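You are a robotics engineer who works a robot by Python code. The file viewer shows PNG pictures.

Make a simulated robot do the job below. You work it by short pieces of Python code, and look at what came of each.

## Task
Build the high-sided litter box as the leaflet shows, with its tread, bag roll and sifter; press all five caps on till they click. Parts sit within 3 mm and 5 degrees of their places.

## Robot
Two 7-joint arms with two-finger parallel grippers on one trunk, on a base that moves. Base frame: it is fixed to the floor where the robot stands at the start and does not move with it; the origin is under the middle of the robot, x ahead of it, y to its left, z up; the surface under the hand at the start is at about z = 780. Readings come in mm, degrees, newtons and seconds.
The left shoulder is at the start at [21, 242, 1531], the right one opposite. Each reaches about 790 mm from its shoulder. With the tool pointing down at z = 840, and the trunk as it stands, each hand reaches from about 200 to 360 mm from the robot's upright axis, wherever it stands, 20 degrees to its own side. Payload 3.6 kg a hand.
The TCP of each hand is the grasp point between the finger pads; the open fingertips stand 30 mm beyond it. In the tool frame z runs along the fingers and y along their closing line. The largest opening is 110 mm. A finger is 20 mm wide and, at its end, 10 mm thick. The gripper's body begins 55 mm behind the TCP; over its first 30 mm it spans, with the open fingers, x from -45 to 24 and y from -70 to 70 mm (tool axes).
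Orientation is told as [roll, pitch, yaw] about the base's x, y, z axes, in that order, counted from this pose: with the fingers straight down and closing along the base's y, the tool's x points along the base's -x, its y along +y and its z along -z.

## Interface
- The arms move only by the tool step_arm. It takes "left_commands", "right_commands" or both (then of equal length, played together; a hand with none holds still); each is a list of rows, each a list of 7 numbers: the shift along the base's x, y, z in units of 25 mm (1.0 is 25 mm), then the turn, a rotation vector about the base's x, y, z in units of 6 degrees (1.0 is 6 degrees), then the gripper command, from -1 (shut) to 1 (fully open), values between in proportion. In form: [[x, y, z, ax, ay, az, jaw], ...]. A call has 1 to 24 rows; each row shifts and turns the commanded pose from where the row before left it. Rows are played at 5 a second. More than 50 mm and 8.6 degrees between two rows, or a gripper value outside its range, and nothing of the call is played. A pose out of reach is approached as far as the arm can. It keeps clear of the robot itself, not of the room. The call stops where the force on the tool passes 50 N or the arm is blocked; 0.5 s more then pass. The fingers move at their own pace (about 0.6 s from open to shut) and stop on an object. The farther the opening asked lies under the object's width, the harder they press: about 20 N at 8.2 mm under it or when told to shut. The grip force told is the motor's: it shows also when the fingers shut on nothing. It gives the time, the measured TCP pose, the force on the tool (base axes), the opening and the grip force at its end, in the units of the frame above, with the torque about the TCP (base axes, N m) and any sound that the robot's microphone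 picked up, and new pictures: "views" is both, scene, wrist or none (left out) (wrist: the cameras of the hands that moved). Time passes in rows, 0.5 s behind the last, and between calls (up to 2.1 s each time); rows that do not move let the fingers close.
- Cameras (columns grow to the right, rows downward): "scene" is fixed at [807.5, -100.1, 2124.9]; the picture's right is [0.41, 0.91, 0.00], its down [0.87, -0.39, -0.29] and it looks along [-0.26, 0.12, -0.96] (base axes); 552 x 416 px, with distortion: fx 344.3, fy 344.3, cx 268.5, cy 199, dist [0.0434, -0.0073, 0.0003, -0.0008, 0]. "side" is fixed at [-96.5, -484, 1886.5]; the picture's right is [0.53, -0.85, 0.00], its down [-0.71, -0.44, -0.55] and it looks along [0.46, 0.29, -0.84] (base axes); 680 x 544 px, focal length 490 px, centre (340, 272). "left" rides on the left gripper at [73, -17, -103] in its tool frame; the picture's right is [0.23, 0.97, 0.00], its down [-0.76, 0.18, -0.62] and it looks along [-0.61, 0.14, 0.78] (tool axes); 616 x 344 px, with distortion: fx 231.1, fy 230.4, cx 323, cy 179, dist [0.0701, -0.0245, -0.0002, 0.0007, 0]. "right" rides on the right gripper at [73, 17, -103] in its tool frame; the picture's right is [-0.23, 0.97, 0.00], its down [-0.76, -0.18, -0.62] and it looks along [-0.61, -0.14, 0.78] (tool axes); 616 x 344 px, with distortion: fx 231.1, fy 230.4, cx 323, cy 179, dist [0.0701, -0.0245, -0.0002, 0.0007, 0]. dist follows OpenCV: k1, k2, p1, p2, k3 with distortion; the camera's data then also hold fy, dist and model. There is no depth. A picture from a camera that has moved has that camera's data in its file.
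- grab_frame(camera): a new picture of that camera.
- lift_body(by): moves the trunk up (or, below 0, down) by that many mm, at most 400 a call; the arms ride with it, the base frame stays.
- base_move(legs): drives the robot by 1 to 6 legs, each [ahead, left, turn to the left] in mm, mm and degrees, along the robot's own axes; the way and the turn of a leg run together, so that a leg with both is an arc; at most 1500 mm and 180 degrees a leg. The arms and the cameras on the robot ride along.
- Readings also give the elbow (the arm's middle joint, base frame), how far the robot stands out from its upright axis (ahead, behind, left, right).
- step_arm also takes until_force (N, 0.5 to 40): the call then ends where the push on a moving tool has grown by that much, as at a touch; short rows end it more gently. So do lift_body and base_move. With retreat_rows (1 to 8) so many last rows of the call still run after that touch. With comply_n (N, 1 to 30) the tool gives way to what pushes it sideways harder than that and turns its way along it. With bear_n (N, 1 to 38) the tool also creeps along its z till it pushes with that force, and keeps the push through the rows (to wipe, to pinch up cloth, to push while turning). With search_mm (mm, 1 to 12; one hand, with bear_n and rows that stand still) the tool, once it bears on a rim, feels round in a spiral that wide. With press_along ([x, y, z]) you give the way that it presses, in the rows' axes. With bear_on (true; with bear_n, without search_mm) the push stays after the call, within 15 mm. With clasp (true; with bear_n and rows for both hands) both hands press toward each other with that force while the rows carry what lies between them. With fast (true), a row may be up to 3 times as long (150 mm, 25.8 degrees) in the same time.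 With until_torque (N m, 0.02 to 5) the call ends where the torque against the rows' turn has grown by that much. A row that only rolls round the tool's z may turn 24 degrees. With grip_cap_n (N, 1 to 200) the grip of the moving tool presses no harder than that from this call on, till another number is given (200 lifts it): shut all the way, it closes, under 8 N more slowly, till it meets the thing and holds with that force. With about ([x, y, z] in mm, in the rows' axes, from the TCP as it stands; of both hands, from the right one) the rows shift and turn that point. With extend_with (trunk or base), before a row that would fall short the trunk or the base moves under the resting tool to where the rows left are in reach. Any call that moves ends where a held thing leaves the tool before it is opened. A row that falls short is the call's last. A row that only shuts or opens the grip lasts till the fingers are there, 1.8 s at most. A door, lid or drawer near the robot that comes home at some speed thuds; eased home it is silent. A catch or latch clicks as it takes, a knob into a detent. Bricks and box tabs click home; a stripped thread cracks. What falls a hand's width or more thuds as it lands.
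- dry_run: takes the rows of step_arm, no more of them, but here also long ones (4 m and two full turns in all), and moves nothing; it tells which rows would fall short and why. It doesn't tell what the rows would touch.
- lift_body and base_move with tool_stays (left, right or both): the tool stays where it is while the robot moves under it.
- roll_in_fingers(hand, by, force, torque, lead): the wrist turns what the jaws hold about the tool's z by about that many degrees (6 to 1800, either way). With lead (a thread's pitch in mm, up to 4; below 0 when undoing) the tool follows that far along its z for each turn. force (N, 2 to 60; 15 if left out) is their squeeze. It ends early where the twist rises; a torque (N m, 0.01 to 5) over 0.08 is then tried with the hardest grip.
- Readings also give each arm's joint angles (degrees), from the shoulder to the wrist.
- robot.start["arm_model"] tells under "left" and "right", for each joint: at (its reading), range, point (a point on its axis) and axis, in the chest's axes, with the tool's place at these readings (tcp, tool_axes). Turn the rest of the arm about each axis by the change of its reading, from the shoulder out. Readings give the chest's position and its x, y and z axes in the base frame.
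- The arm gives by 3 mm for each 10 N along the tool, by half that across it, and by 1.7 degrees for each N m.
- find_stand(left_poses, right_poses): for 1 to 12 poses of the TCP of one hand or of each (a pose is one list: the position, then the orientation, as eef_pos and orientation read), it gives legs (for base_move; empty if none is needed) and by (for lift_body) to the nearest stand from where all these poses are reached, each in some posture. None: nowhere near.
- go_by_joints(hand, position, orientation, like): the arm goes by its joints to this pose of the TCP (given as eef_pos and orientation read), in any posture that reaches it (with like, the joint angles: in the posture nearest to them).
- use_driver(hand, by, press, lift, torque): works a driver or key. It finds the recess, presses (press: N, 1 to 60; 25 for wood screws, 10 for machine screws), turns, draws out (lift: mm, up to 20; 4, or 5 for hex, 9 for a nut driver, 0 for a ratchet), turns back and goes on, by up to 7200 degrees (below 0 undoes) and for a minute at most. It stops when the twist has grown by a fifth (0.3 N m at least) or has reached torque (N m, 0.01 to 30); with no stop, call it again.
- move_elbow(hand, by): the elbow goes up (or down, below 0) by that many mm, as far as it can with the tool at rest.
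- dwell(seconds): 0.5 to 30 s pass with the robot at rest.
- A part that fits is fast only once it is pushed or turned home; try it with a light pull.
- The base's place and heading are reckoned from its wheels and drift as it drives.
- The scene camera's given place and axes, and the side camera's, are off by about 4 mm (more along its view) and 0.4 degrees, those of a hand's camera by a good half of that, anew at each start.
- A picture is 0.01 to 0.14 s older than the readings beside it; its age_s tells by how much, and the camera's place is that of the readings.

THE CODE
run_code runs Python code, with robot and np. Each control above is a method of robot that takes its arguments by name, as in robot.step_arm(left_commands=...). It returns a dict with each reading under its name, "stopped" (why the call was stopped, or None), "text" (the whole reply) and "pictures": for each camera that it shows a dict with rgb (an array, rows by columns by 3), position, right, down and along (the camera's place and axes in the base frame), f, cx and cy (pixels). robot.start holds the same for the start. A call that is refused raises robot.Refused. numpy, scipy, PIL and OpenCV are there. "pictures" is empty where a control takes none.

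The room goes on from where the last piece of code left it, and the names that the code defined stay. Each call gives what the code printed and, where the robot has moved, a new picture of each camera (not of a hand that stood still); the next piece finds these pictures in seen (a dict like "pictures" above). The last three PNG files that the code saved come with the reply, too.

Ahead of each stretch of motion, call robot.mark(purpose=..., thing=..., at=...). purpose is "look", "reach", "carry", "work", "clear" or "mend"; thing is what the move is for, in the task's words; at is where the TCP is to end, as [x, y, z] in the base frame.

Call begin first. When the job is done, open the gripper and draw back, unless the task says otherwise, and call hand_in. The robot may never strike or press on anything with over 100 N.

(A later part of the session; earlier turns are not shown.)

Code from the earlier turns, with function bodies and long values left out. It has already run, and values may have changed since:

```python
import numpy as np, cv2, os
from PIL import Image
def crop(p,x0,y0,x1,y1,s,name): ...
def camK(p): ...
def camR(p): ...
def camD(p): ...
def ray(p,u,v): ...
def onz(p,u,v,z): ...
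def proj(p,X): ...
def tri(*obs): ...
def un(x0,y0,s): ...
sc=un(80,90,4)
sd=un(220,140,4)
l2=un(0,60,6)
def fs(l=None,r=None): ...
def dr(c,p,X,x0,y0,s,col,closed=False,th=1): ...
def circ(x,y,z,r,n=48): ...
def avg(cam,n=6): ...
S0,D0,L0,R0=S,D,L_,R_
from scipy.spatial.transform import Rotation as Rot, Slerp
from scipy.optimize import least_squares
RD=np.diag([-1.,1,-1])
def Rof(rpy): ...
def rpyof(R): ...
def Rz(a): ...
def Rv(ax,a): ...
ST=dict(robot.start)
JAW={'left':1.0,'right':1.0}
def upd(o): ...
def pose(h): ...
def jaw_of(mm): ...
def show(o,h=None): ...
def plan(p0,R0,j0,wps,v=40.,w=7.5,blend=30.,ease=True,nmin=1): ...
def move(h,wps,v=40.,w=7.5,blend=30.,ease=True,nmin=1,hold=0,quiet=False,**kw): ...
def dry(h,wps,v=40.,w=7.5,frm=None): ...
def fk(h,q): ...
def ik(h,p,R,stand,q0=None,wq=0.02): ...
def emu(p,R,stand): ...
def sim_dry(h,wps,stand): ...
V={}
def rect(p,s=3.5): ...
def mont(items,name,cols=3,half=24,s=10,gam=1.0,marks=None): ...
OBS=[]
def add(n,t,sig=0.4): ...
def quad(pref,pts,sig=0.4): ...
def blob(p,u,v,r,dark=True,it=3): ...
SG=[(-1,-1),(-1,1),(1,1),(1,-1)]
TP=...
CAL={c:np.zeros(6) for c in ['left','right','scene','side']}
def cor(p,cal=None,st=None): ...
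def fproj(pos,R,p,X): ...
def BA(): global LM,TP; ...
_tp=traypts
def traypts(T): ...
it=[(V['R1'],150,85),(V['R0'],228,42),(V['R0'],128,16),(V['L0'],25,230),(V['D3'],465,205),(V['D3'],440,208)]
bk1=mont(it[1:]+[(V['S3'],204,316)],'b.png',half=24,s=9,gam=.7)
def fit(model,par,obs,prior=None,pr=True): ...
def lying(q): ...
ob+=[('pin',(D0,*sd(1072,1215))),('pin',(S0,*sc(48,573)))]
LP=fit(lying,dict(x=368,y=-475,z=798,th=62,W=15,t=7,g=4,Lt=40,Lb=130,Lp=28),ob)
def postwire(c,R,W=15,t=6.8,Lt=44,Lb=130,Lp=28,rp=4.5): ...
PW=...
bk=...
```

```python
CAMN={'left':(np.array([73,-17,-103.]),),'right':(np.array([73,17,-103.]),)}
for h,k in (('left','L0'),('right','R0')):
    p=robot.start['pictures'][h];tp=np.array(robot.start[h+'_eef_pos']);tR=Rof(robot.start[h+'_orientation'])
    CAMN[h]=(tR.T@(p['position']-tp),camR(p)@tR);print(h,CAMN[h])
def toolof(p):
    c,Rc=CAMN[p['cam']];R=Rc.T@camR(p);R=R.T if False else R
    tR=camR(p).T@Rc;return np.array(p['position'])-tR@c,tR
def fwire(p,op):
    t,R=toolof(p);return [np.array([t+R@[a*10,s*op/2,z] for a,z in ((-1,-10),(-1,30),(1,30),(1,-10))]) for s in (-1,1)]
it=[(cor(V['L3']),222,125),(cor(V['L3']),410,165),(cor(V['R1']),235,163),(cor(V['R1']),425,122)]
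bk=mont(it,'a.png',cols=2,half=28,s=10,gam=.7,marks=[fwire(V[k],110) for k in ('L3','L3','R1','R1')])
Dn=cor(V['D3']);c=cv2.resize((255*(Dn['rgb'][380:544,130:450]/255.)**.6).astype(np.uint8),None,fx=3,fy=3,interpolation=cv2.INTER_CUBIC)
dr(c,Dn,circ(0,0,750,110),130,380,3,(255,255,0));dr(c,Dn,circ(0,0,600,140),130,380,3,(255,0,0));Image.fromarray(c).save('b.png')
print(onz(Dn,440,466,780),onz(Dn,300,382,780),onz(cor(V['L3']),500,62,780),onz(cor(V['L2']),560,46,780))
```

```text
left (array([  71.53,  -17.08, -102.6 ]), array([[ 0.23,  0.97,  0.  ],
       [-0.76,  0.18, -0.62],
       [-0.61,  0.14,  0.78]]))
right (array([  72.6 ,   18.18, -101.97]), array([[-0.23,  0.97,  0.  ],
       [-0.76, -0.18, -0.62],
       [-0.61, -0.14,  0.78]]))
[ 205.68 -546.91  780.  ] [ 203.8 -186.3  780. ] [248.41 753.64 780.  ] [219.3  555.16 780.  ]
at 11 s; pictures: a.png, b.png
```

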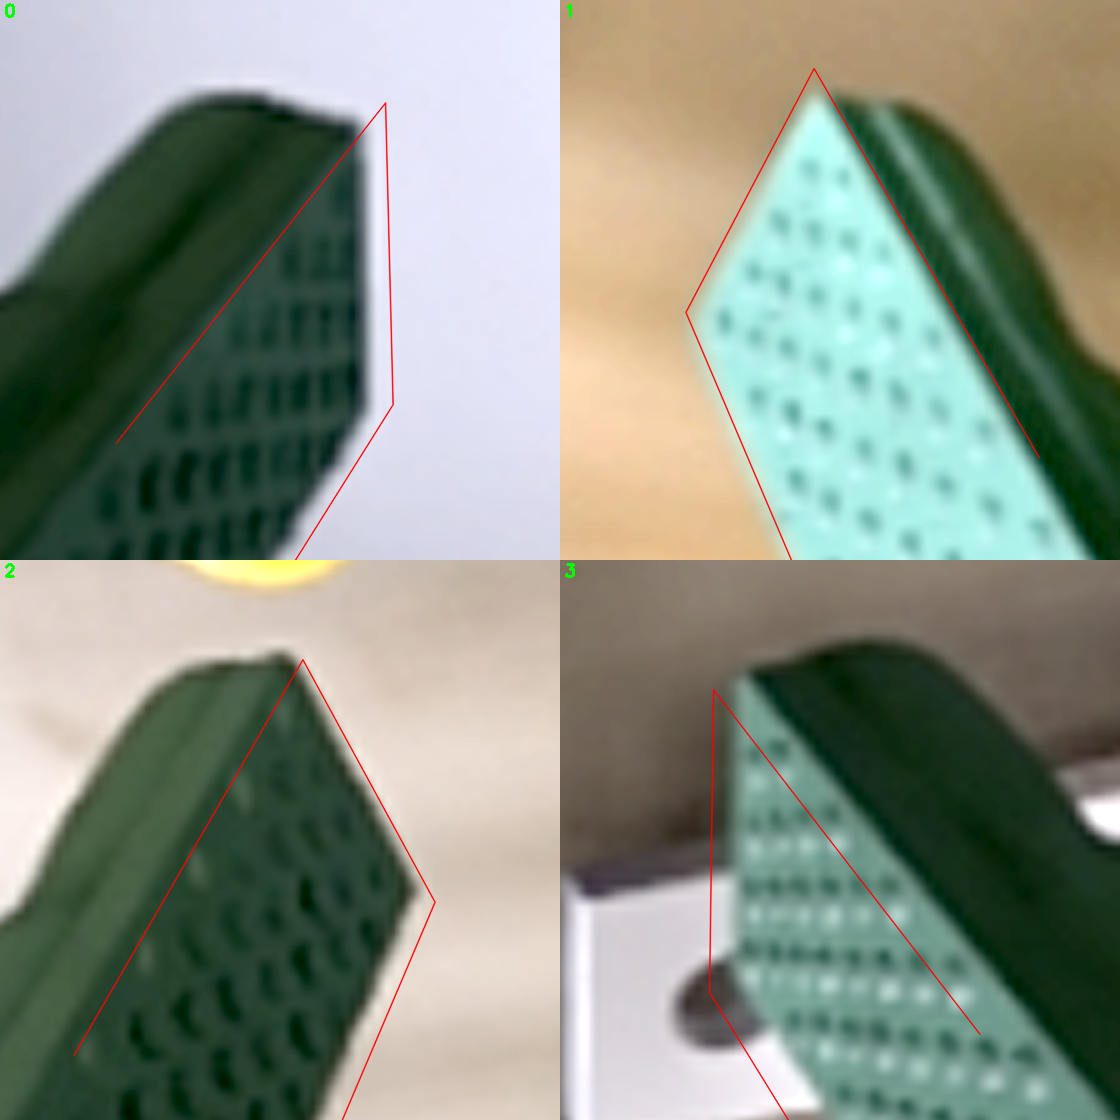

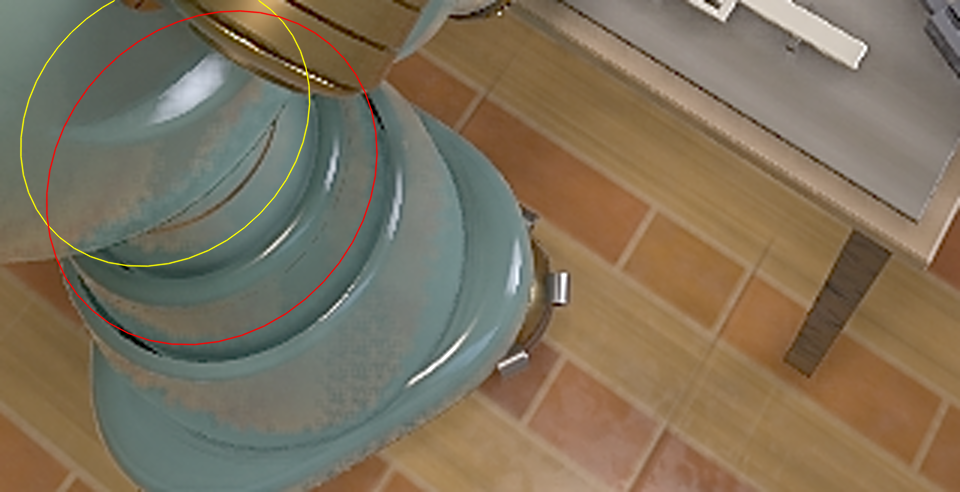

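```python
rd={'L0':[405.0,68.2,1096.1],'L1':[405.0,68.7,1096.4],'L2':[300.4,280.9,999.9],'L3':[299.1,538.8,1001.1],'L4':[510.8,691.2,1020.4],'R0':[412.3,-307.9,1148.6],'R1':[413.1,-308.4,918.9]}
def nomR(sg):
    c=np.array([73,-17.*sg,-103]);r=np.array([17.*sg,73,0]);r/=np.linalg.norm(r);return r
for k,v in rd.items():
    p=V[k];t,R=toolof(p);print(k,R.T@(p['position']-v),rpyof(R),p['position'])
print(np.round(CAMN['left'][1],4),np.round(CAMN['right'][1],4))
print([robot.grab_frame(camera='left')['pictures']['left']['position'] for _ in range(2)])
print(robot.grab_frame(camera='left').keys())
```

```text
L0 [  71.53  -17.08 -102.6 ] [-0.   0.   0.1] [ 333.5   51.  1198.7]
L1 [  71.53  -17.07 -102.6 ] [0.  0.  0.1] [ 333.5   51.5 1199. ]
L2 [  72.23  -15.15 -102.93] [-0.01 -0.1   0.05] [ 228.   265.7 1102.7]
L3 [  70.62  -16.69 -101.5 ] [-0.19  0.12  0.03] [ 228.7  522.4 1102.8]
L4 [  73.47  -19.54 -100.89] [  0.42 -40.87  11.75] [ 396.   646.6 1048.5]
R0 [  72.6    18.18 -101.97] [ 0.1  0.  -0. ] [ 339.7 -289.9 1250.6]
R1 [  73.4    17.93 -102.35] [-0.01 -0.12 -0.04] [ 339.5 -290.4 1021.1]
[[ 0.23  0.97  0.  ]
 [-0.76  0.18 -0.62]
 [-0.61  0.14  0.78]] [[-0.23  0.97  0.  ]
 [-0.76 -0.18 -0.62]
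 [-0.61 -0.14  0.78]]
[array([ 396. ,  646.6, 1048.5]), array([ 396. ,  646.6, 1048.5])]
dict_keys(['stopped', 'text', 'taken', 'pictures'])
at 11 s; pictures: none, as the robot has not moved
```

```python
def mountR(sg):
    r=np.array([17.*sg,72.9,0]);r/=np.linalg.norm(r);o=np.array([72.9,-17.*sg,0]);o/=np.linalg.norm(o);a=np.radians(38.5)
    al=-o*np.sin(a)+np.array([0,0,np.cos(a)]);return np.array([r,np.cross(al,r),al])
print([Rot.from_matrix(mountR(s)@CAMN[h][1].T).as_rotvec(degrees=True) for h,s in (('left',1),('right',-1))])
CAMN={'left':(np.array([72.9,-17,-102.7]),mountR(1)),'right':(np.array([72.9,17,-102.7]),mountR(-1))}
def setpose(p,t,R):
    c,Rc=CAMN[p['cam']];p['position']=t+R@c;p['right'],p['down'],p['along']=Rc@R.T;p['tool']=(t.copy(),R.copy())
ro={'L0':[0,0,.1],'L1':[0,0,.1],'L2':[0,0,.1],'L3':[-.1,0,.1],'L4':[.4,-41,11.7],'R0':[.1,0,0],'R1':[.1,0,0]}
def Rmean(Rs,w=None): return Rot.from_matrix(np.array(Rs)).mean(weights=w).as_matrix()
for k,v in rd.items():
    p=V[k];t,R=toolof(p);setpose(p,(t+v)/2,Rmean([R,Rof(ro[k])]))
FO=[(bk(*xy),a,s) for xy,a,s in (((360,128),1,-1),((367,408),-1,-1),((818,93),1,1),((693,312),-1,1),((288,655),1,-1),((417,888),-1,-1),((738,673),1,1),((733,968),-1,1))]
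FO=[(t[0]['cam'],t[1],t[2],a,s) for t,a,s in FO]
STC={0:np.zeros(3)}
def BA(verbose=True):
    global TP,LM
    tn=set(traypts(TP));names=sorted({o[0] for o in OBS}-tn);pics={o[1]['name']:o[1] for o in OBS}
    X0=[LM[n] if n in LM else tri(*[o[1:4] for o in OBS if o[0]==n])[0] for n in names];tk=[k for k in TP if k not in('a','b','pg')];cams=list(CAL)
    pn=[k for k in pics if k[0] in 'LR']
    x0=np.r_[np.concatenate([CAL[c] for c in cams]),[TP[k] for k in tk],np.ravel(X0),np.zeros(6*len(pn)),10,55,30]
    def un_(x):
        cal={c:x[6*i:6*i+6] for i,c in enumerate(cams)};T=dict(TP);T.update(zip(tk,x[24:24+len(tk)]));b=24+len(tk)
        L=dict(zip(names,x[b:b+3*len(names)].reshape(-1,3)));L.update(traypts(T));e=dict(zip(pn,x[b+3*len(names):-3].reshape(-1,6)));return cal,T,L,e
    R0s={k:camR(p) for k,p in pics.items()}
    def f(x):
        cal,T,L,e=un_(x);C={}
        for k,p in pics.items():
            d=cal[p['cam']]+e.get(k,0);C[k]=(p['position']+R0s[k].T@d[:3],Rot.from_rotvec(np.radians(d[3:])).as_matrix()@R0s[k])
        r=[(fproj(*C[p['name']],p,L[n])-[u,v])/s for n,p,u,v,s in OBS]
        for h,u,v,a,s in FO:
            c,Rc=CAMN[h];d=cal[h];r.append((fproj(c+Rc.T@d[:3],Rot.from_rotvec(np.radians(d[3:])).as_matrix()@Rc,V['L0'],x[-3:]*[a,s,1])-[u,v])/.5)
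        pr=[cal[c]/(np.array([2,2,2,.25,.25,.25]) if c in('left','right') else np.array([4,4,8,.4,.4,.4])) for c in cams]+[e[k]/np.array([.45,.45,.45,.06,.06,.06]) for k in pn]
        rz=[(L[n][2]-L['rM_L'][2])/.2 for n in L if n[0]=='r' and n[2]=='_']
        return np.r_[np.ravel(r),np.concatenate(pr),rz,(T['sy']-T['hy'])/2,(x[-3:]-[10,55,30])/[1,.4,.7]]
    s=least_squares(f,x0,loss='soft_l1');cal,TP,LM,e=un_(s.x);CAL.update(cal)
    r=s.fun[:2*len(OBS)].reshape(-1,2)
    print('rms',np.sqrt((r**2).mean()),'finger',s.x[-3:],s.fun[2*len(OBS):2*len(OBS)+16]*.5)
    print({c:np.round(v,2).tolist() for c,v in CAL.items()});print({k:round(float(v),2) for k,v in TP.items()})
    print({k:np.round(v,1).tolist() for k,v in LM.items() if k in names or k[-1]=='c' or k[:3]=='peg'})
BA()
LP=fit(lying,LP,ob)
```

```text
[array([-0.05, -0.04,  0.02]), array([ 0.02,  0.02, -0.07])]
rms 0.5487731495705289 finger [ 9.42 55.61 29.75] [ 0.03 -0.54  0.21 -0.02 -0.23 -0.08  0.07  0.94  0.12  0.03 -0.09 -0.08  0.04  0.31 -0.07 -0.12]
{'left': [1.31, -0.21, 1.14, 0.1, -0.13, -0.39], 'right': [0.11, 0.87, 2.54, 0.17, 0.08, -0.01], 'scene': [1.37, 0.76, -0.02, 0.2, -0.03, 0.36], 'side': [1.8, 0.95, 1.13, 0.05, 0.05, -0.22]}
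{'x': 398.71, 'y': 438.21, 'th': -0.92, 'a': 125.0, 'b': 165.0, 'z': 859.34, 'o': 15.77, 'i': 7.39, 'sx': -69.87, 'sy': -221.13, 'sz': 810.05, 'so': 15.23, 'si': 7.33, 'hx': 64.85, 'hy': -220.84, 'hz': 801.86, 'hox': 44.52, 'hoy': 14.69, 'hix': 39.86, 'hiy': 10.62, 'pg': 60.0, 'pz': 870.07}
{'post pin end': [295.7, -612.7, 804.3], 'post tenon end': [388.5, -438.3, 798.6], 'rF_L': [535.0, 132.6, 802.6], 'rF_R': [548.3, -197.6, 802.7], 'rM_L': [483.9, 103.7, 802.6], 'rM_R': [478.5, -226.6, 802.6], 'rS_L': [433.7, 94.2, 802.6], 'rS_R': [429.7, -155.7, 802.6], 'roll': [560.3, -332.1, 845.2], 'sock1': [658.4, -274.1, 831.8], 'sock2': [657.1, -329.9, 831.1], 'sock3': [657.0, -385.3, 830.6], 'sock4': [655.4, -440.2, 830.6], 'spindle top': [655.7, -494.3, 909.6], 'trL': [322.9, 41.2, 803.7], 'trR': [321.1, -78.8, 802.5], 'NRc': [271.1, 275.2, 859.3], 'NLc': [276.4, 605.2, 859.3], 'FLc': [526.3, 601.2, 859.3], 'FRc': [521.1, 271.2, 859.3], 'SPc': [325.3, 218.2, 810.0], 'HSc': [460.0, 216.4, 801.9], 'pegN': [341.4, 604.2, 870.1], 'pegF': [461.3, 602.2, 870.1]}
{'x': '367.99±0.12', 'y': '-474.25±0.61', 'z': '803.73±0.78', 'th': '62.38±0.14', 'W': '14.47±0.15', 't': '6.49±0.16', 'g': '3.82±0.29', 'Lt': '43.56±0.27', 'Lb': '128.99±0.52', 'Lp': '27.36±0.77'} res px [0.1, 0.3, 0.3, 0.5, 0.4, 0.5, 0.1, 0.3, 0.3, 1.3, 1.4, 0.3, 0.1, 0.4, 0.8, 0.4, 0.2, 0.3, 0.4, 0.4, 0.2, 0.6]
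at 11 s; pictures: none, as the robot has not moved
```

```python
EST={h:dict(p=V[k]['tool'][0].copy(),R=V[k]['tool'][1].copy(),var=.22,rv=.003,cam=True) for h,k in (('left','L4'),('right','R1'))}
def pose(h): return EST[h]['p'].copy(),EST[h]['R'].copy()
def meas(h,p,R):
    e=EST[h];d=p-e['p'];dr_=Rot.from_matrix(R@e['R'].T).as_rotvec()
    if np.linalg.norm(d)>3.2: e['var']=100
    if np.degrees(np.linalg.norm(dr_))>.35: e['rv']=10
    k=e['var']/(e['var']+.42);e['p']=e['p']+k*d;e['var']*=1-k
    k=e['rv']/(e['rv']+.006);e['R']=Rot.from_rotvec(k*dr_).as_matrix()@e['R'];e['rv']*=1-k
def rdpose(o,h): return np.array(o[h+'_eef_pos'],float),Rof(o[h+'_orientation'])
def reset(o,hs=('left','right')):
    for h in hs: EST[h].update(var=100,rv=10,cam=False);meas(h,*rdpose(o,h))
def after(o,h,rows,contact=False):
    e=EST[h];mv=0
    for r in rows:
        e['p']=e['p']+25*np.array(r[:3]);e['R']=Rot.from_rotvec(np.radians(6*np.array(r[3:6]))).as_matrix()@e['R'];mv+=25*np.linalg.norm(r[:3])+12*np.linalg.norm(r[3:6])
    JAW[h]=rows[-1][6]
    if o['stopped'] or contact: reset(o,[h]);return
    if mv>0.3:
        e['var']+=(.1+min(mv,300)/600)**2;e['rv']+=(.02+min(mv,300)/3000)**2;e['cam']=False;meas(h,*rdpose(o,h))
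def step(h,rows,quiet=False,**kw):
    z0=ST['chest position'][2]
    o=upd(robot.step_arm(**{h+'_commands':rows},**kw))
    after(o,h,rows,contact=any(k in kw for k in('bear_n','comply_n','about')) or np.linalg.norm(o[h+'_contact_force'])>3)
    if not quiet or o['stopped']: show(o,h);print(' est',EST[h]['p'],rpyof(EST[h]['R']))
    return o
def move(h,wps,v=40.,w=7.5,blend=30.,ease=True,nmin=1,hold=0,quiet=False,**kw):
    p0,R0=pose(h)
    rows,tr=plan(p0,R0,JAW[h],wps,v,w,blend,ease,nmin)
    rows+= [[0,0,0,0,0,0,rows[-1][6]]]*hold
    k=int(np.ceil(len(rows)/24)); m=int(np.ceil(len(rows)/k))
    for i in range(0,len(rows),m):
        o=step(h,rows[i:i+m],quiet=quiet or i+m<len(rows),**kw)
        if o['stopped']: break
    return o
def safe(h,wps,**kw):
    p0,R0=pose(h);v=kw.get('v',40.);w=kw.get('w',7.5)
    while True:
        rows,_=plan(p0,R0,JAW[h],wps,v,w,kw.get('blend',30.))
        if len(rows)<=24: break
        v*=1.1;w*=1.1
    t=robot.dry_run(**{h+'_commands':rows})['text']
    if 'every row' not in t: raise RuntimeError(t)
    return move(h,wps,**kw)
NP=[0]
def pic(h,n=4):
    p=avg(h,n);p['cam']=h;NP[0]+=1;p['name']=h[0].upper()+'_%d'%NP[0]
    if h in EST:
        if not EST[h]['cam']: meas(h,*toolof(p));EST[h]['cam']=True
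        setpose(p,*pose(h))
    return p
def legto(x,y,th,frm=None):
    bx,by,bt=frm or ST['robot x, y, heading'];d=(Rz(-bt)@[x-bx,y-by,0])[:2];a=np.radians(th-bt)
    Vm=np.eye(2) if abs(a)<1e-4 else np.array([[np.sin(a),-(1-np.cos(a))],[1-np.cos(a),np.sin(a)]])/a
    u=np.linalg.solve(Vm,d);return [float(u[0]),float(u[1]),float(th-bt)]
def goto(*stands,**kw):
    legs=[];frm=None
    for s in stands: legs.append(legto(*s,frm=frm));frm=list(s)
    o=upd(robot.base_move(legs=legs,**kw));reset(o);show(o);return o
def torel(p,R,stand):
    """pose now that becomes (p,R) once the base is at stand"""
    return emu(p,R,(*stand,ST['chest position'][2]))
P1=(50,-200,-50)
p,R=torel([692,-275,1065],Rof([0,0,-68]),P1);print(p,rpyof(R))
robot.mark(purpose='reach',thing='post',at=[725,-272,940])
safe('left',[(p,R,jaw_of(46))])
goto(P1)
V['a1']=pic('left')
```

```text
[ 466.27  445.23 1065.  ] [  0.    0.  -17.8]
t=13.2 stop=None base=[-2.3, -0.0, 0.2] chestz=1300
 left p=[464.2, 446.2, 1063.3] rpy=[-0.1, -0.1, -17.9] F=[-0.5, 0.2, 0.2] T=[-0.02, 0.0, -0.02] open=46.3 grip=0.0 q=[56, 62, -45, 89, 116, -123, 43] elb=[182, 506, 1215]
 extra {"left joints allow a turn about the tool's z of": [230.0, -130.0]}
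 est [ 465.07  445.79 1064.01] [ -0.07  -0.07 -17.87]
t=16.8 stop=None base=[57.3, -198.0, -50.0] chestz=1300
 left p=[692.4, -266.0, 1064.2] rpy=[0.1, -0.1, -67.9] F=[-0.6, -0.1, 0.0] T=[0.03, -0.02, -0.02] open=46.3 grip=0.0 q=[56, 62, -45, 89, 116, -124, 43] elb=[560, -10, 1216]
 right p=[82.6, -711.3, 919.4] rpy=[0.0, 0.1, -49.9] F=[-0.4, -0.6, 0.0] T=[0.0, 0.0, -0.02] open=110.1 grip=0.0 q=[19, -5, 16, 103, 102, 158, 92] elb=[-22, -460, 1008]
at 17 s; pictures: scene, right, left, side
```

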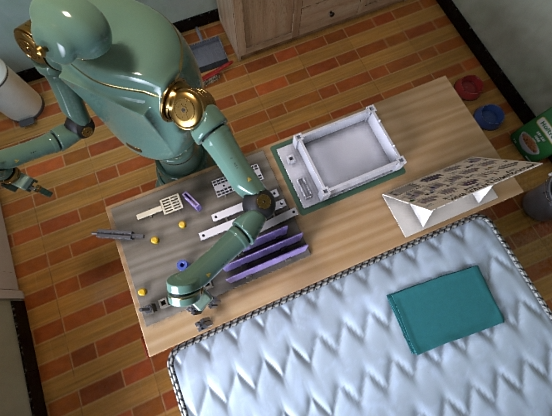

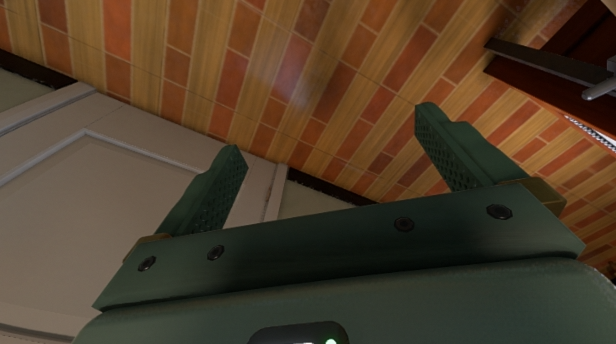

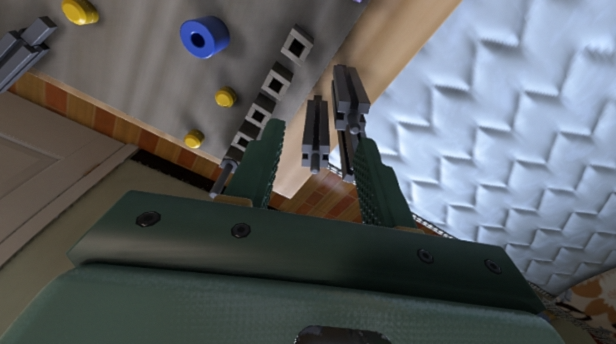

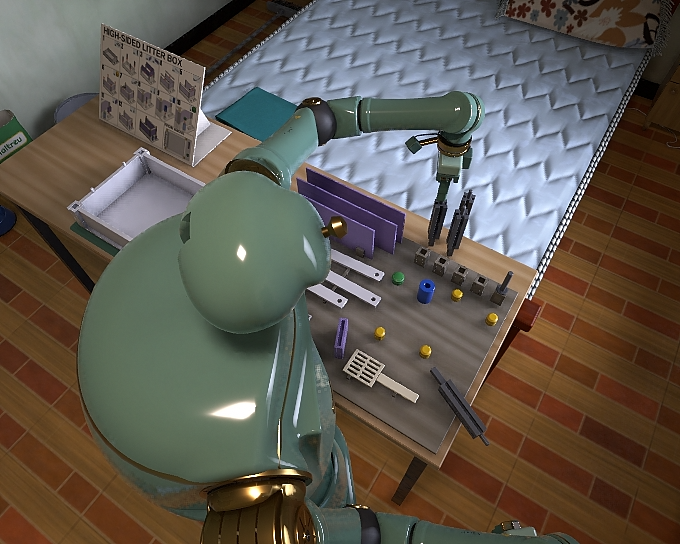

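```python
p=cor(V['a1'])
for n in ('sock1','sock2','sock3','roll'): print(n,proj(p,LM[n]))
PW=[]
for xy,a in (((726,-271.5),22),((725,-330),27),((782,-321.5),0)): PW+=postwire(np.array([*xy,953.]),Rz(a),W=14.5,t=6.5,Lt=43.5,Lb=129.5,Lp=27)
bk=mont([(V['a1'],335,118)],'a.png',half=62,s=9,gam=.7)
bk1=mont([(V['a1'],297,46),(V['a1'],277,84),(V['a1'],259,115),(V['a1'],198,40)],'b.png',cols=4,half=20,s=7)
print([proj(p,w[0]) for w in PW[:1]])
```

```text
sock1 [[293.64  52.19]]
sock2 [[272.68  88.77]]
sock3 [[255.89 119.21]]
roll [[195.55  44.57]]
[array([[325.89, 131.08]])]
at 17 s; pictures: a.png, b.png
```

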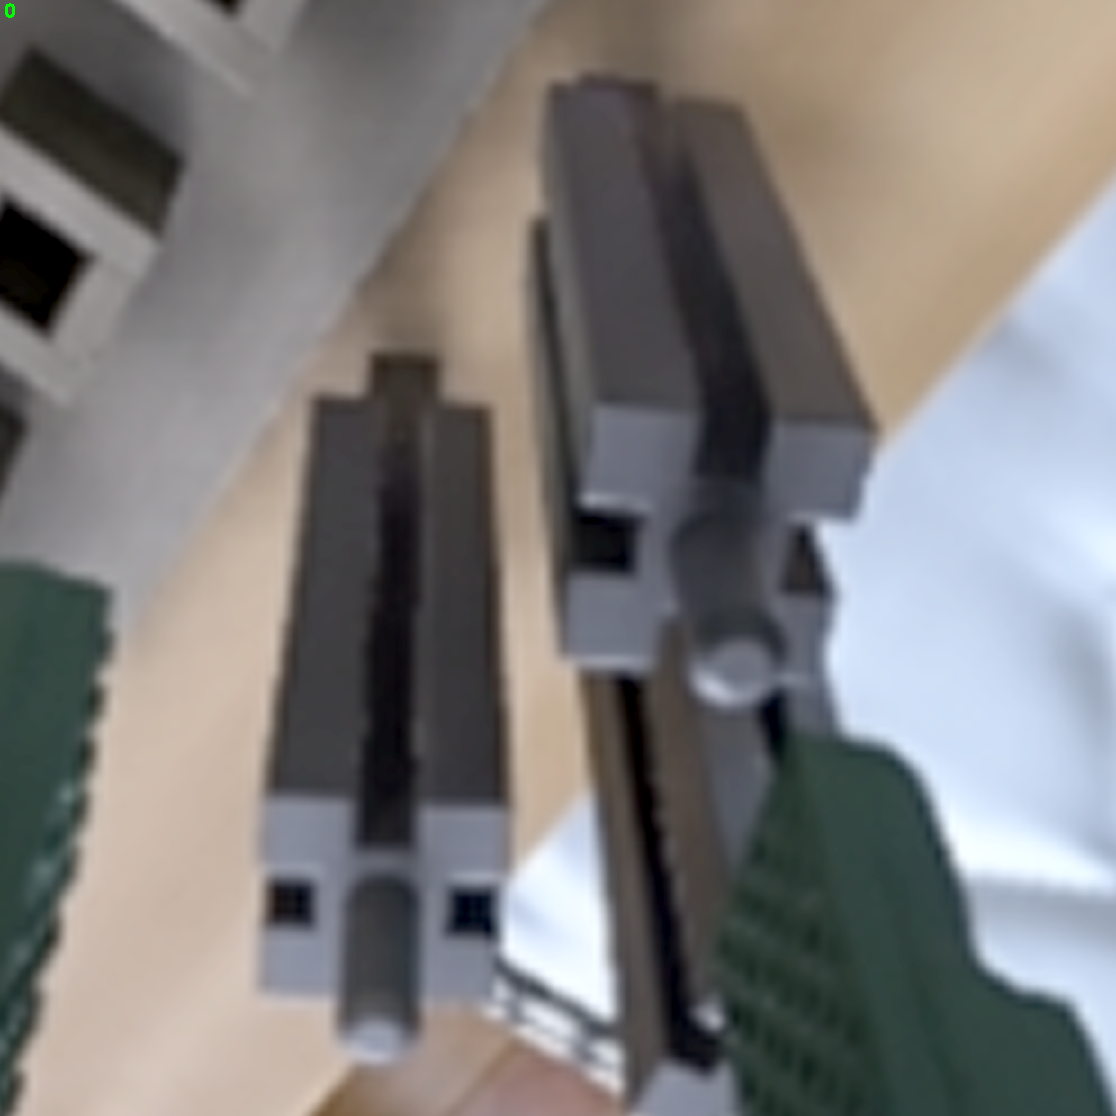

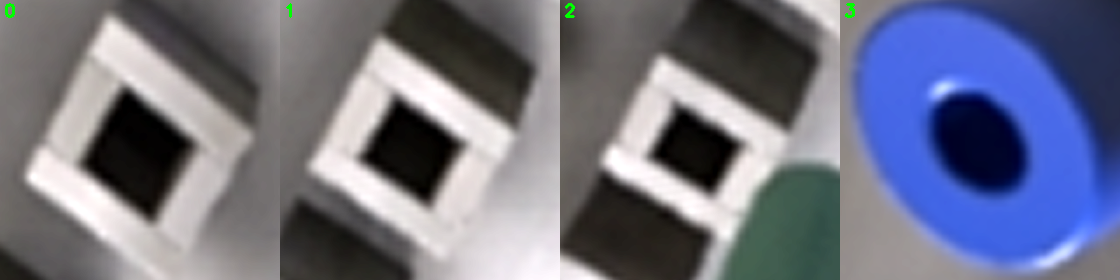

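```python
def standing(pref,x,y,th,q):
    R=Rz(th);c=np.array([x,y,q['zt']]);o={}
    for i,(a,b) in enumerate(SG):
        o['%st%d'%(pref,i)]=c+R@[a*q['W'],b*q['W'],0];o['%sb%d'%(pref,i)]=c+R@[a*q['W'],b*q['W'],-q['Lb']];o['%se%d'%(pref,i)]=c+R@[a*q['t'],b*q['t'],-q['Lb']-q['Lt']]
    o[pref+'p']=c+[0,0,q['Lp']];return o
def two(q):
    q=dict(q);q['zt']=q['z0']+q['Lb']+q['Lt']
    return {**standing('A',q['xa'],q['ya'],q['ta'],q),**standing('B',q['xb'],q['yb'],q['tb'],q)}
obA=[(n,bk(*xy)) for n,xy in dict(At0=(594,402),At1=(878,427),At3=(560,660),Ab0=(548,87),Ab1=(742,103),Ae0=(580,75),Ae1=(655,84),Ap=(737,668),Bt0=(265,795),Bt1=(507,805),Bt3=(259,988),Bt2=(497,998),Bb0=(313,398),Bb1=(490,406),Be0=(372,353),Be1=(437,355),Bp=(378,1040)).items()]
PRI=dict(z0=(780,1),W=(14.5,.3),Lb=(129,1),Lt=(43.6,.5),Lp=(27.4,1),t=(6.5,.2))
q=fit(two,dict(xa=728,ya=-265,ta=-68,xb=727,yb=-323,tb=-63,z0=780,W=14.5,Lb=129,Lt=43.6,Lp=27,t=6.5),obA,PRI)
def drift(obs,LMs=None,z=True):
    LMs=LMs or LM;c=np.mean([LMs[n] for n,_ in obs],0)*[1,1,0]
    m=lambda q:{n:Rz(q['th'])@(LMs[n]-c)+c+[q['dx'],q['dy'],q['dz']] for n,_ in obs}
    q=fit(m,dict(dx=0,dy=0,th=0,dz=0),obs,dict(th=(0,1.),dz=(0,.7)))
    return lambda X:Rz(q['th'])@(np.array(X,float)-c)+c+[q['dx'],q['dy'],0],q
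M,dq=drift([('sock1',bk1(138,152)),('sock2',bk1(413,150)),('sock3',bk1(694,148)),('roll',bk1(978,140))])
print(M([726,-271.5,953]),M([725,-330,953]))
```

```text
{'xa': '729.52±0.34', 'ya': '-263.59±0.28', 'ta': '-60.50±0.64', 'xb': '725.68±0.33', 'yb': '-321.38±0.45', 'tb': '-58.03±0.85', 'z0': '780.08±0.94', 'W': '14.46±0.13', 'Lb': '128.90±0.65', 'Lt': '43.80±0.51', 'Lp': '27.88±0.58', 't': '6.52±0.17'} res px [0.5, 0.3, 0.1, 0.2, 0.5, 0.4, 0.2, 0.5, 0.3, 0.4, 0.9, 0.7, 0.4, 0.3, 0.6, 0.3, 0.1]
{'dx': '0.21±0.28', 'dy': '6.54±0.36', 'th': '0.08±0.25', 'dz': '-0.03±0.64'} res px [0.1, 0.6, 0.3, 0.1]
[ 726.12 -264.82  953.  ] [ 725.21 -323.32  953.  ]
at 17 s; pictures: none, as the robot has not moved
```

```python
robot.mark(purpose='reach',thing='post',at=[729.5,-263.6,940])
safe('left',[([729.5,-263.6,1022],Rof([0,0,-60.5]),None)])
V['a2']=pic('left')
PD=dict(W=14.5,t=6.5,Lt=43.7,Lb=129,Lp=27.7)
p=cor(V['a2']);u,v=proj(p,[729.5,-263.6,940])[0]
bk=mont([(p,u,v-8)],'a.png',half=50,s=9,gam=.7,marks=[postwire(np.array([729.5,-263.6,952.8]),Rz(-60.5),**PD)])
```

```text
t=18.6 stop=None base=[57.4, -197.8, -50.0] chestz=1301
 left p=[729.2, -263.8, 1022.5] rpy=[-0.1, 0.0, -60.5] F=[0.3, 0.0, -0.4] T=[-0.01, -0.03, 0.01] open=46.3 grip=0.1 q=[54, 58, -44, 76, 107, -117, 38] elb=[559, -29, 1198]
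 extra {"left joints allow a turn about the tool's z of": [210.0, -130.0]}
 est [ 729.34 -263.71 1022.26] [ -0.04   0.   -60.5 ]
at 19 s; pictures: scene, left, side, a.png
```

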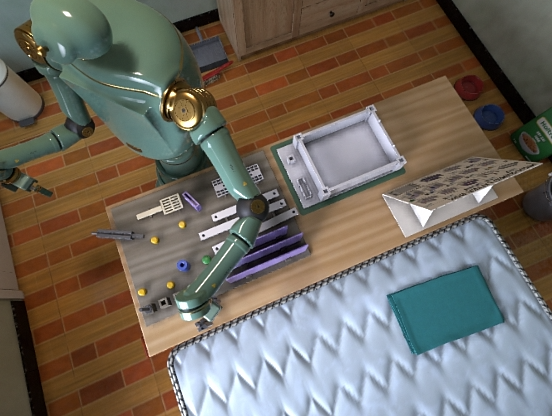

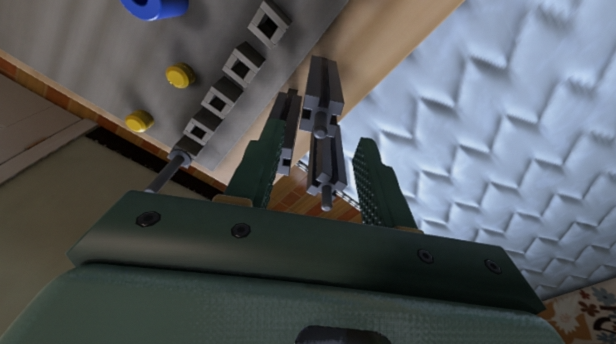

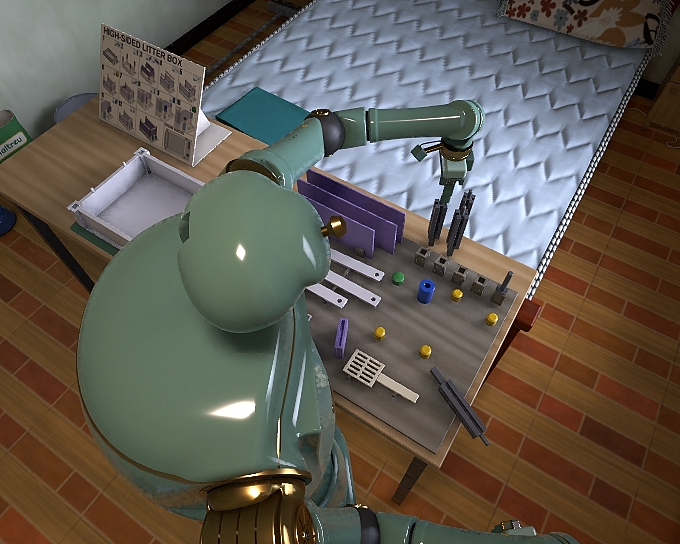

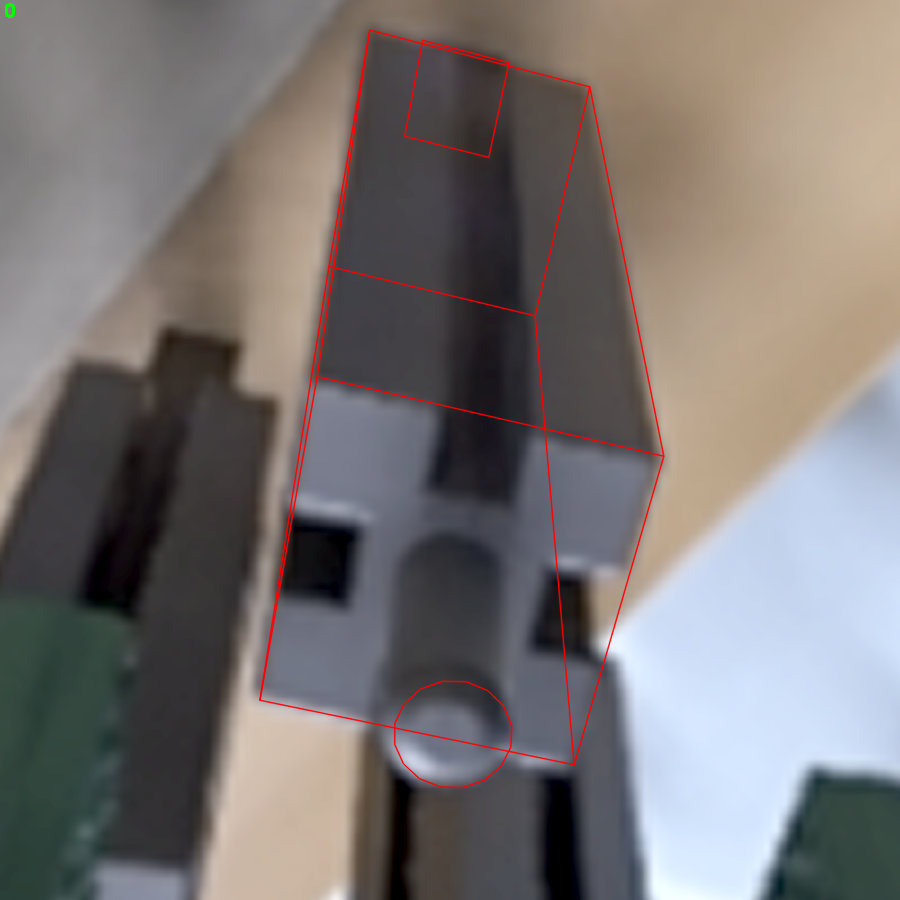

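```python
Rg=Rof([0,0,-60.5]);g=np.array([729.4,-263.9,940])
move('left',[(g,Rg,None)],v=22,quiet=True)
o=step('left',[[0]*6+[jaw_of(33)],[0]*6+[jaw_of(26)],[0]*6+[-1],[0]*6+[-1]])
V['a3']=pic('left')
assert 24<o['left_opening']<31
robot.mark(purpose='carry',thing='post',at=[526,601,975])
safe('left',[(g+[0,0,30],Rg,None),(g+[-5,10,175],Rg,None)],v=30)
V['a4']=pic('left')
print('panel tops',tri((cor(V['S3']),*sc(913,620)),(cor(V['D3']),*sd(346,112))),tri((cor(V['S3']),*sc(890,573)),(cor(V['D3']),*sd(307,153))))
for T1 in ((30,20,-25),(30,10,-15)):
    st=(*T1,ST['chest position'][2]);print(T1)
    for tg in ([526,601],[276,605]):
        for yaw in (-1,):
            dry('left',[(*emu([*tg,1080],Rof([0,0,yaw]),st),None),(*emu([*tg,975],Rof([0,0,yaw]),st),None)])
```

```text
t=21.7 stop=None base=[57.4, -197.8, -50.0] chestz=1301
 left p=[728.2, -262.3, 939.9] rpy=[-0.1, 0.1, -60.4] F=[0.4, -0.5, 0.0] T=[-0.02, -0.01, -0.01] open=29.7 grip=19.4 q=[47, 52, -43, 69, 96, -104, 28] elb=[545, -40, 1163]
 extra {'left_mean force': [0.11, -0.14, 0.08], 'right_mean force': [-0.13, 0.02, 0.06], "left joints allow a turn about the tool's z of": [200.0, -140.0]}
 est [ 728.69 -263.87  939.87] [ -0.04   0.   -60.5 ]
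t=23.8 stop=None base=[57.4, -197.8, -50.0] chestz=1301
 left p=[724.1, -253.1, 1113.4] rpy=[-0.1, 0.1, -60.4] F=[0.3, 0.2, -0.6] T=[0.0, 0.0, 0.01] open=29.7 grip=20.2 q=[66, 63, -48, 81, 123, -132, 50] elb=[567, -19, 1241]
 extra {"left joints allow a turn about the tool's z of": [240.0, -130.0]}
 est [ 724.29 -253.6  1114.39] [ -0.06   0.06 -60.44]
panel tops (array([688. , 110.4, 910.1]), [[0.1, -0.1], [0.2, 0.0]]) (array([641.6, 110.4, 910.9]), [[0.2, -0.2], [0.4, 0.1]])
(30, 20, -25)
14 every row is in reach
18 every row is in reach
(30, 10, -15)
11 every row is in reach
15 every row is in reach
at 24 s; pictures: scene, left, side
```

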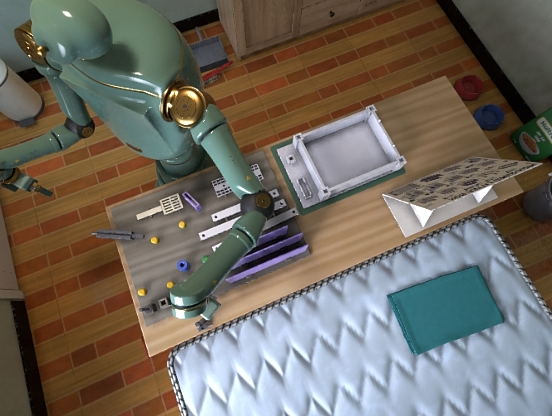

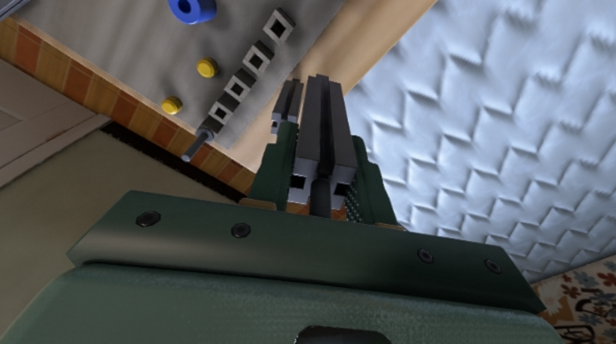

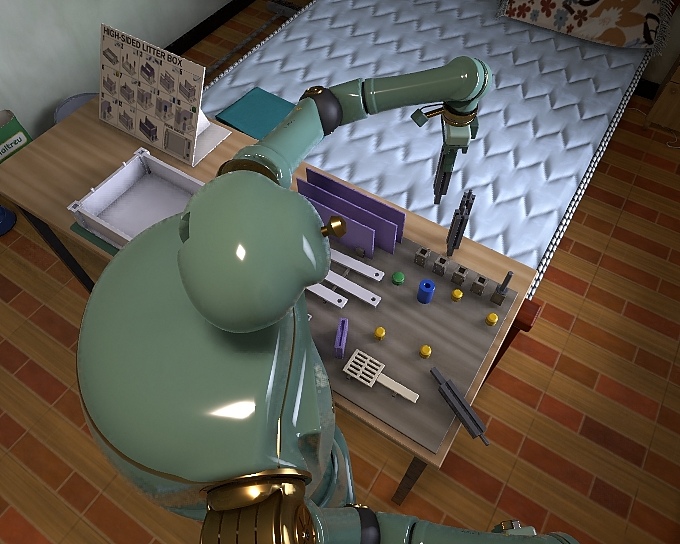

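```python
T1=(30,10,-15)
goto(T1)
safe('left',[([528,553,1050],Rof([0,0,-1]),None)])
V['a5']=pic('left')
p=cor(V['a5']);t,R=p['tool']
u,v=proj(p,LM['FLc'])[0]
bk=mont([(p,u,v)],'a.png',half=30,s=10,gam=.9)
PWh=postwire(t+R@[0,0,-12.9],R@RD,**PD)
bk1=mont([(p,323,140)],'b.png',half=72,s=7,gam=.7,marks=[PWh])
```

```text
t=26.0 stop=None base=[23.9, 8.2, -15.1] chestz=1300
 left p=[607.2, 346.5, 1113.9] rpy=[-0.1, 0.1, -25.6] F=[-0.1, -2.0, -0.3] T=[0.02, 0.01, 0.0] open=29.7 grip=19.6 q=[66, 63, -48, 82, 123, -132, 50] elb=[342, 450, 1241]
 right p=[345.0, -394.2, 918.1] rpy=[0.1, 0.1, -14.8] F=[-1.0, -0.2, 0.6] T=[-0.01, 0.0, -0.04] open=110.1 grip=0.0 q=[19, -4, 16, 103, 102, 158, 92] elb=[114, -248, 1008]
t=28.6 stop=None base=[24.0, 7.9, -15.1] chestz=1301
 left p=[526.7, 556.6, 1051.7] rpy=[0.2, -0.2, -1.0] F=[-0.6, -0.1, 0.1] T=[-0.02, 0.01, -0.02] open=29.7 grip=19.9 q=[40, 88, -46, 73, 120, -97, 28] elb=[244, 522, 1289]
 extra {"left joints allow a turn about the tool's z of": [200.0, -140.0]}
 est [ 526.71  556.58 1051.69] [ 0.15 -0.15 -1.  ]
at 29 s; pictures: scene, right, left, side, a.png, b.png
```

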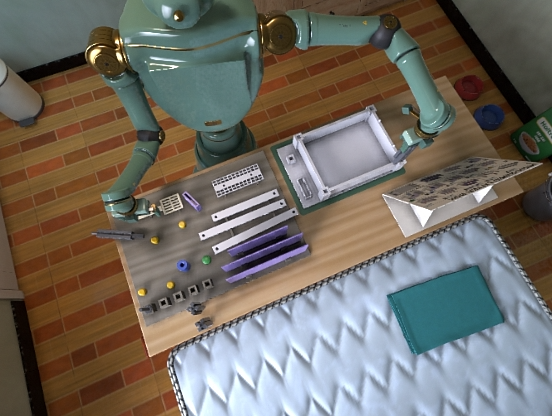

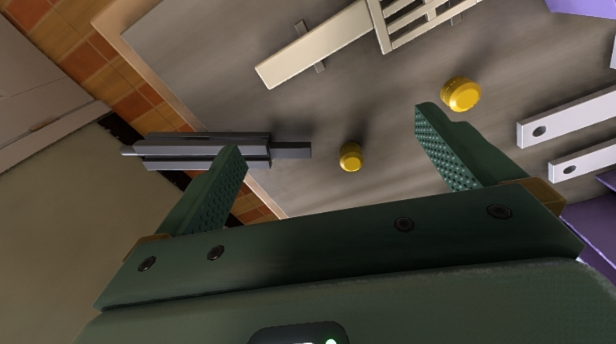

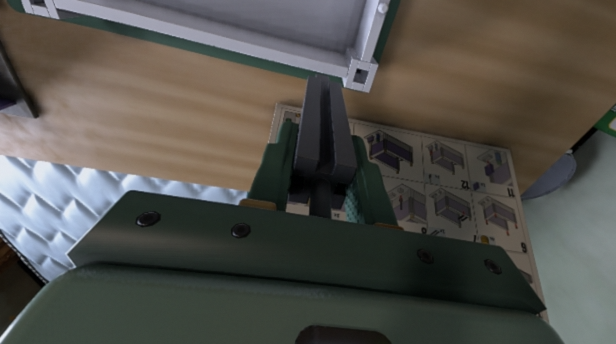

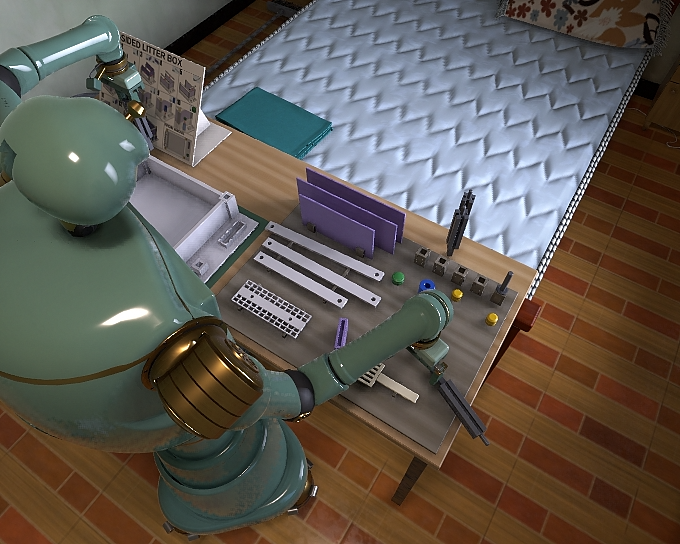

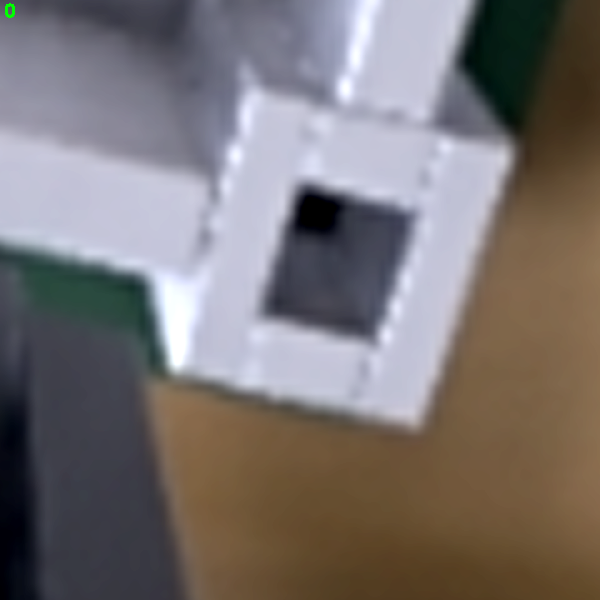

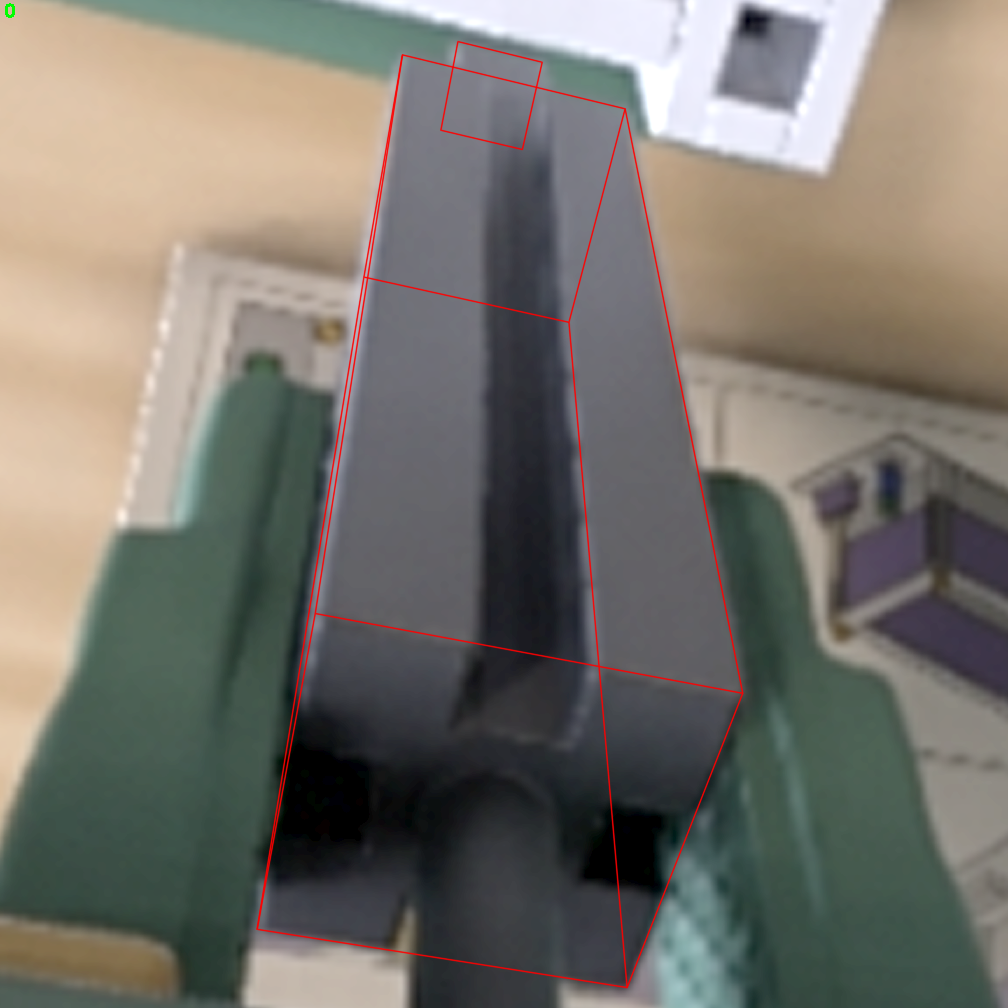

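```python
def q4(pref,back,pts): return [('%s%d'%(pref,i),back(*xy)) for i,xy in enumerate(pts) if xy is not None]
obs=q4('FLo',bk,[(251,88),(516,148),(422,430),(178,372)])+q4('FLi',bk,[(301,182),(419,211),(376,340),(262,316)])
M,dq=drift(obs)
print(M(LM['FLc']),proj(p,M(LM['FRo2'])),proj(p,M(LM['FRo3'])),proj(p,M(LM['pegF'])))
bk=mont([(p,*proj(p,M(LM['FRo2']))[0]-[12,0]),(p,*proj(p,M(LM['pegF']))[0])],'a.png',half=24,s=8,marks=[[np.array([M(LM['FRo%d'%i]) for i in (0,1,2,3,0)])],[circ(*M(LM['pegF']),4)]])
```

```text
{'dx': '-4.51±0.22', 'dy': '5.18±0.24', 'th': '0.29±0.50', 'dz': '-0.04±0.68'} res px [0.2, 0.1, 0.4, 0.3, 0.2, 0.2, 0.4, 0.0]
[521.82 606.37 859.34] [[61.69 19.24]] [[27.69 12.16]] [[386.59   9.28]]
at 29 s; pictures: a.png
```

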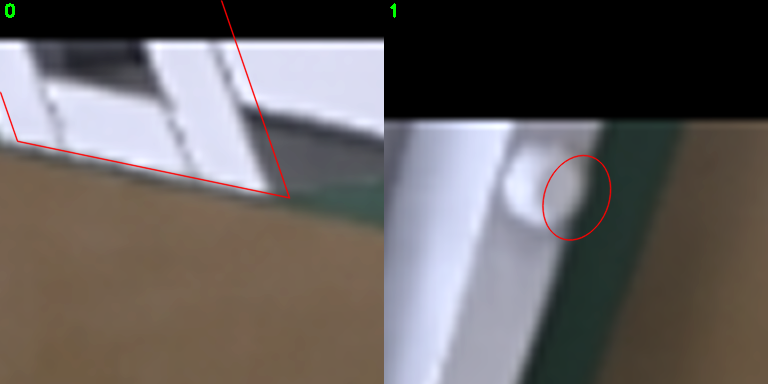

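```python
obs2=obs+[('FRo2',bk(268,195)),('FRi2',bk(162,98)),('FRi3',bk(45,77))]
def drift(obs,LMs=None,sz=1.2):
    LMs=LMs or LM;c=np.mean([LMs[n] for n,_ in obs],0)*[1,1,0]
    m=lambda q:{n:Rz(q['th'])@(LMs[n]-c)+c+[q['dx'],q['dy'],q['dz']] for n,_ in obs}
    q=fit(m,dict(dx=0,dy=0,th=0,dz=0),obs,dict(th=(0,1.),dz=(0,sz)))
    return lambda X:Rz(q['th'])@(np.array(X,float)-c)+c+[q['dx'],q['dy'],q['dz']],q
M,dq=drift(obs2);c=M(LM['FLc']);print(c)
KEEP=[('a5',obs2+[('pegF',bk(546,185))])]
Rp=Rof([0,0,TP['th']+dq['th']])
tip=160.
safe('left',[([c[0],c[1]-8,c[2]+tip+24],Rp,None),([c[0],c[1],c[2]+tip+6],Rp,None)],v=20,blend=8)
V['a6']=pic('left')
p=cor(V['a6']);u,v=proj(p,c)[0]
bk=mont([(p,u,v)],'a.png',half=26,s=12,gam=.8,marks=[[np.array([M(LM['FLo%d'%i]) for i in (0,1,2,3,0)]),np.array([M(LM['FLi%d'%i]) for i in (0,1,2,3,0)])]])
```

```text
{'dx': '-3.80±0.15', 'dy': '5.72±0.17', 'th': '0.12±0.05', 'dz': '-2.40±0.37'} res px [0.2, 0.2, 0.5, 0.2, 0.2, 0.2, 0.3, 0.1, 0.1, 0.6, 1.0]
[522.34 606.91 856.94]
t=30.0 stop=None base=[24.0, 7.9, -15.1] chestz=1301
 left p=[521.0, 607.7, 1023.0] rpy=[-0.3, 0.1, -1.0] F=[-0.1, 0.0, -1.4] T=[0.0, -0.01, -0.02] open=29.7 grip=20.7 q=[39, 84, -46, 58, 120, -94, 14] elb=[250, 517, 1268]
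 extra {"left joints allow a turn about the tool's z of": [190.0, -150.0]}
 est [ 521.84  607.2  1022.96] [-0.3  0.1 -1. ]
at 30 s; pictures: scene, left, side, a.png
```

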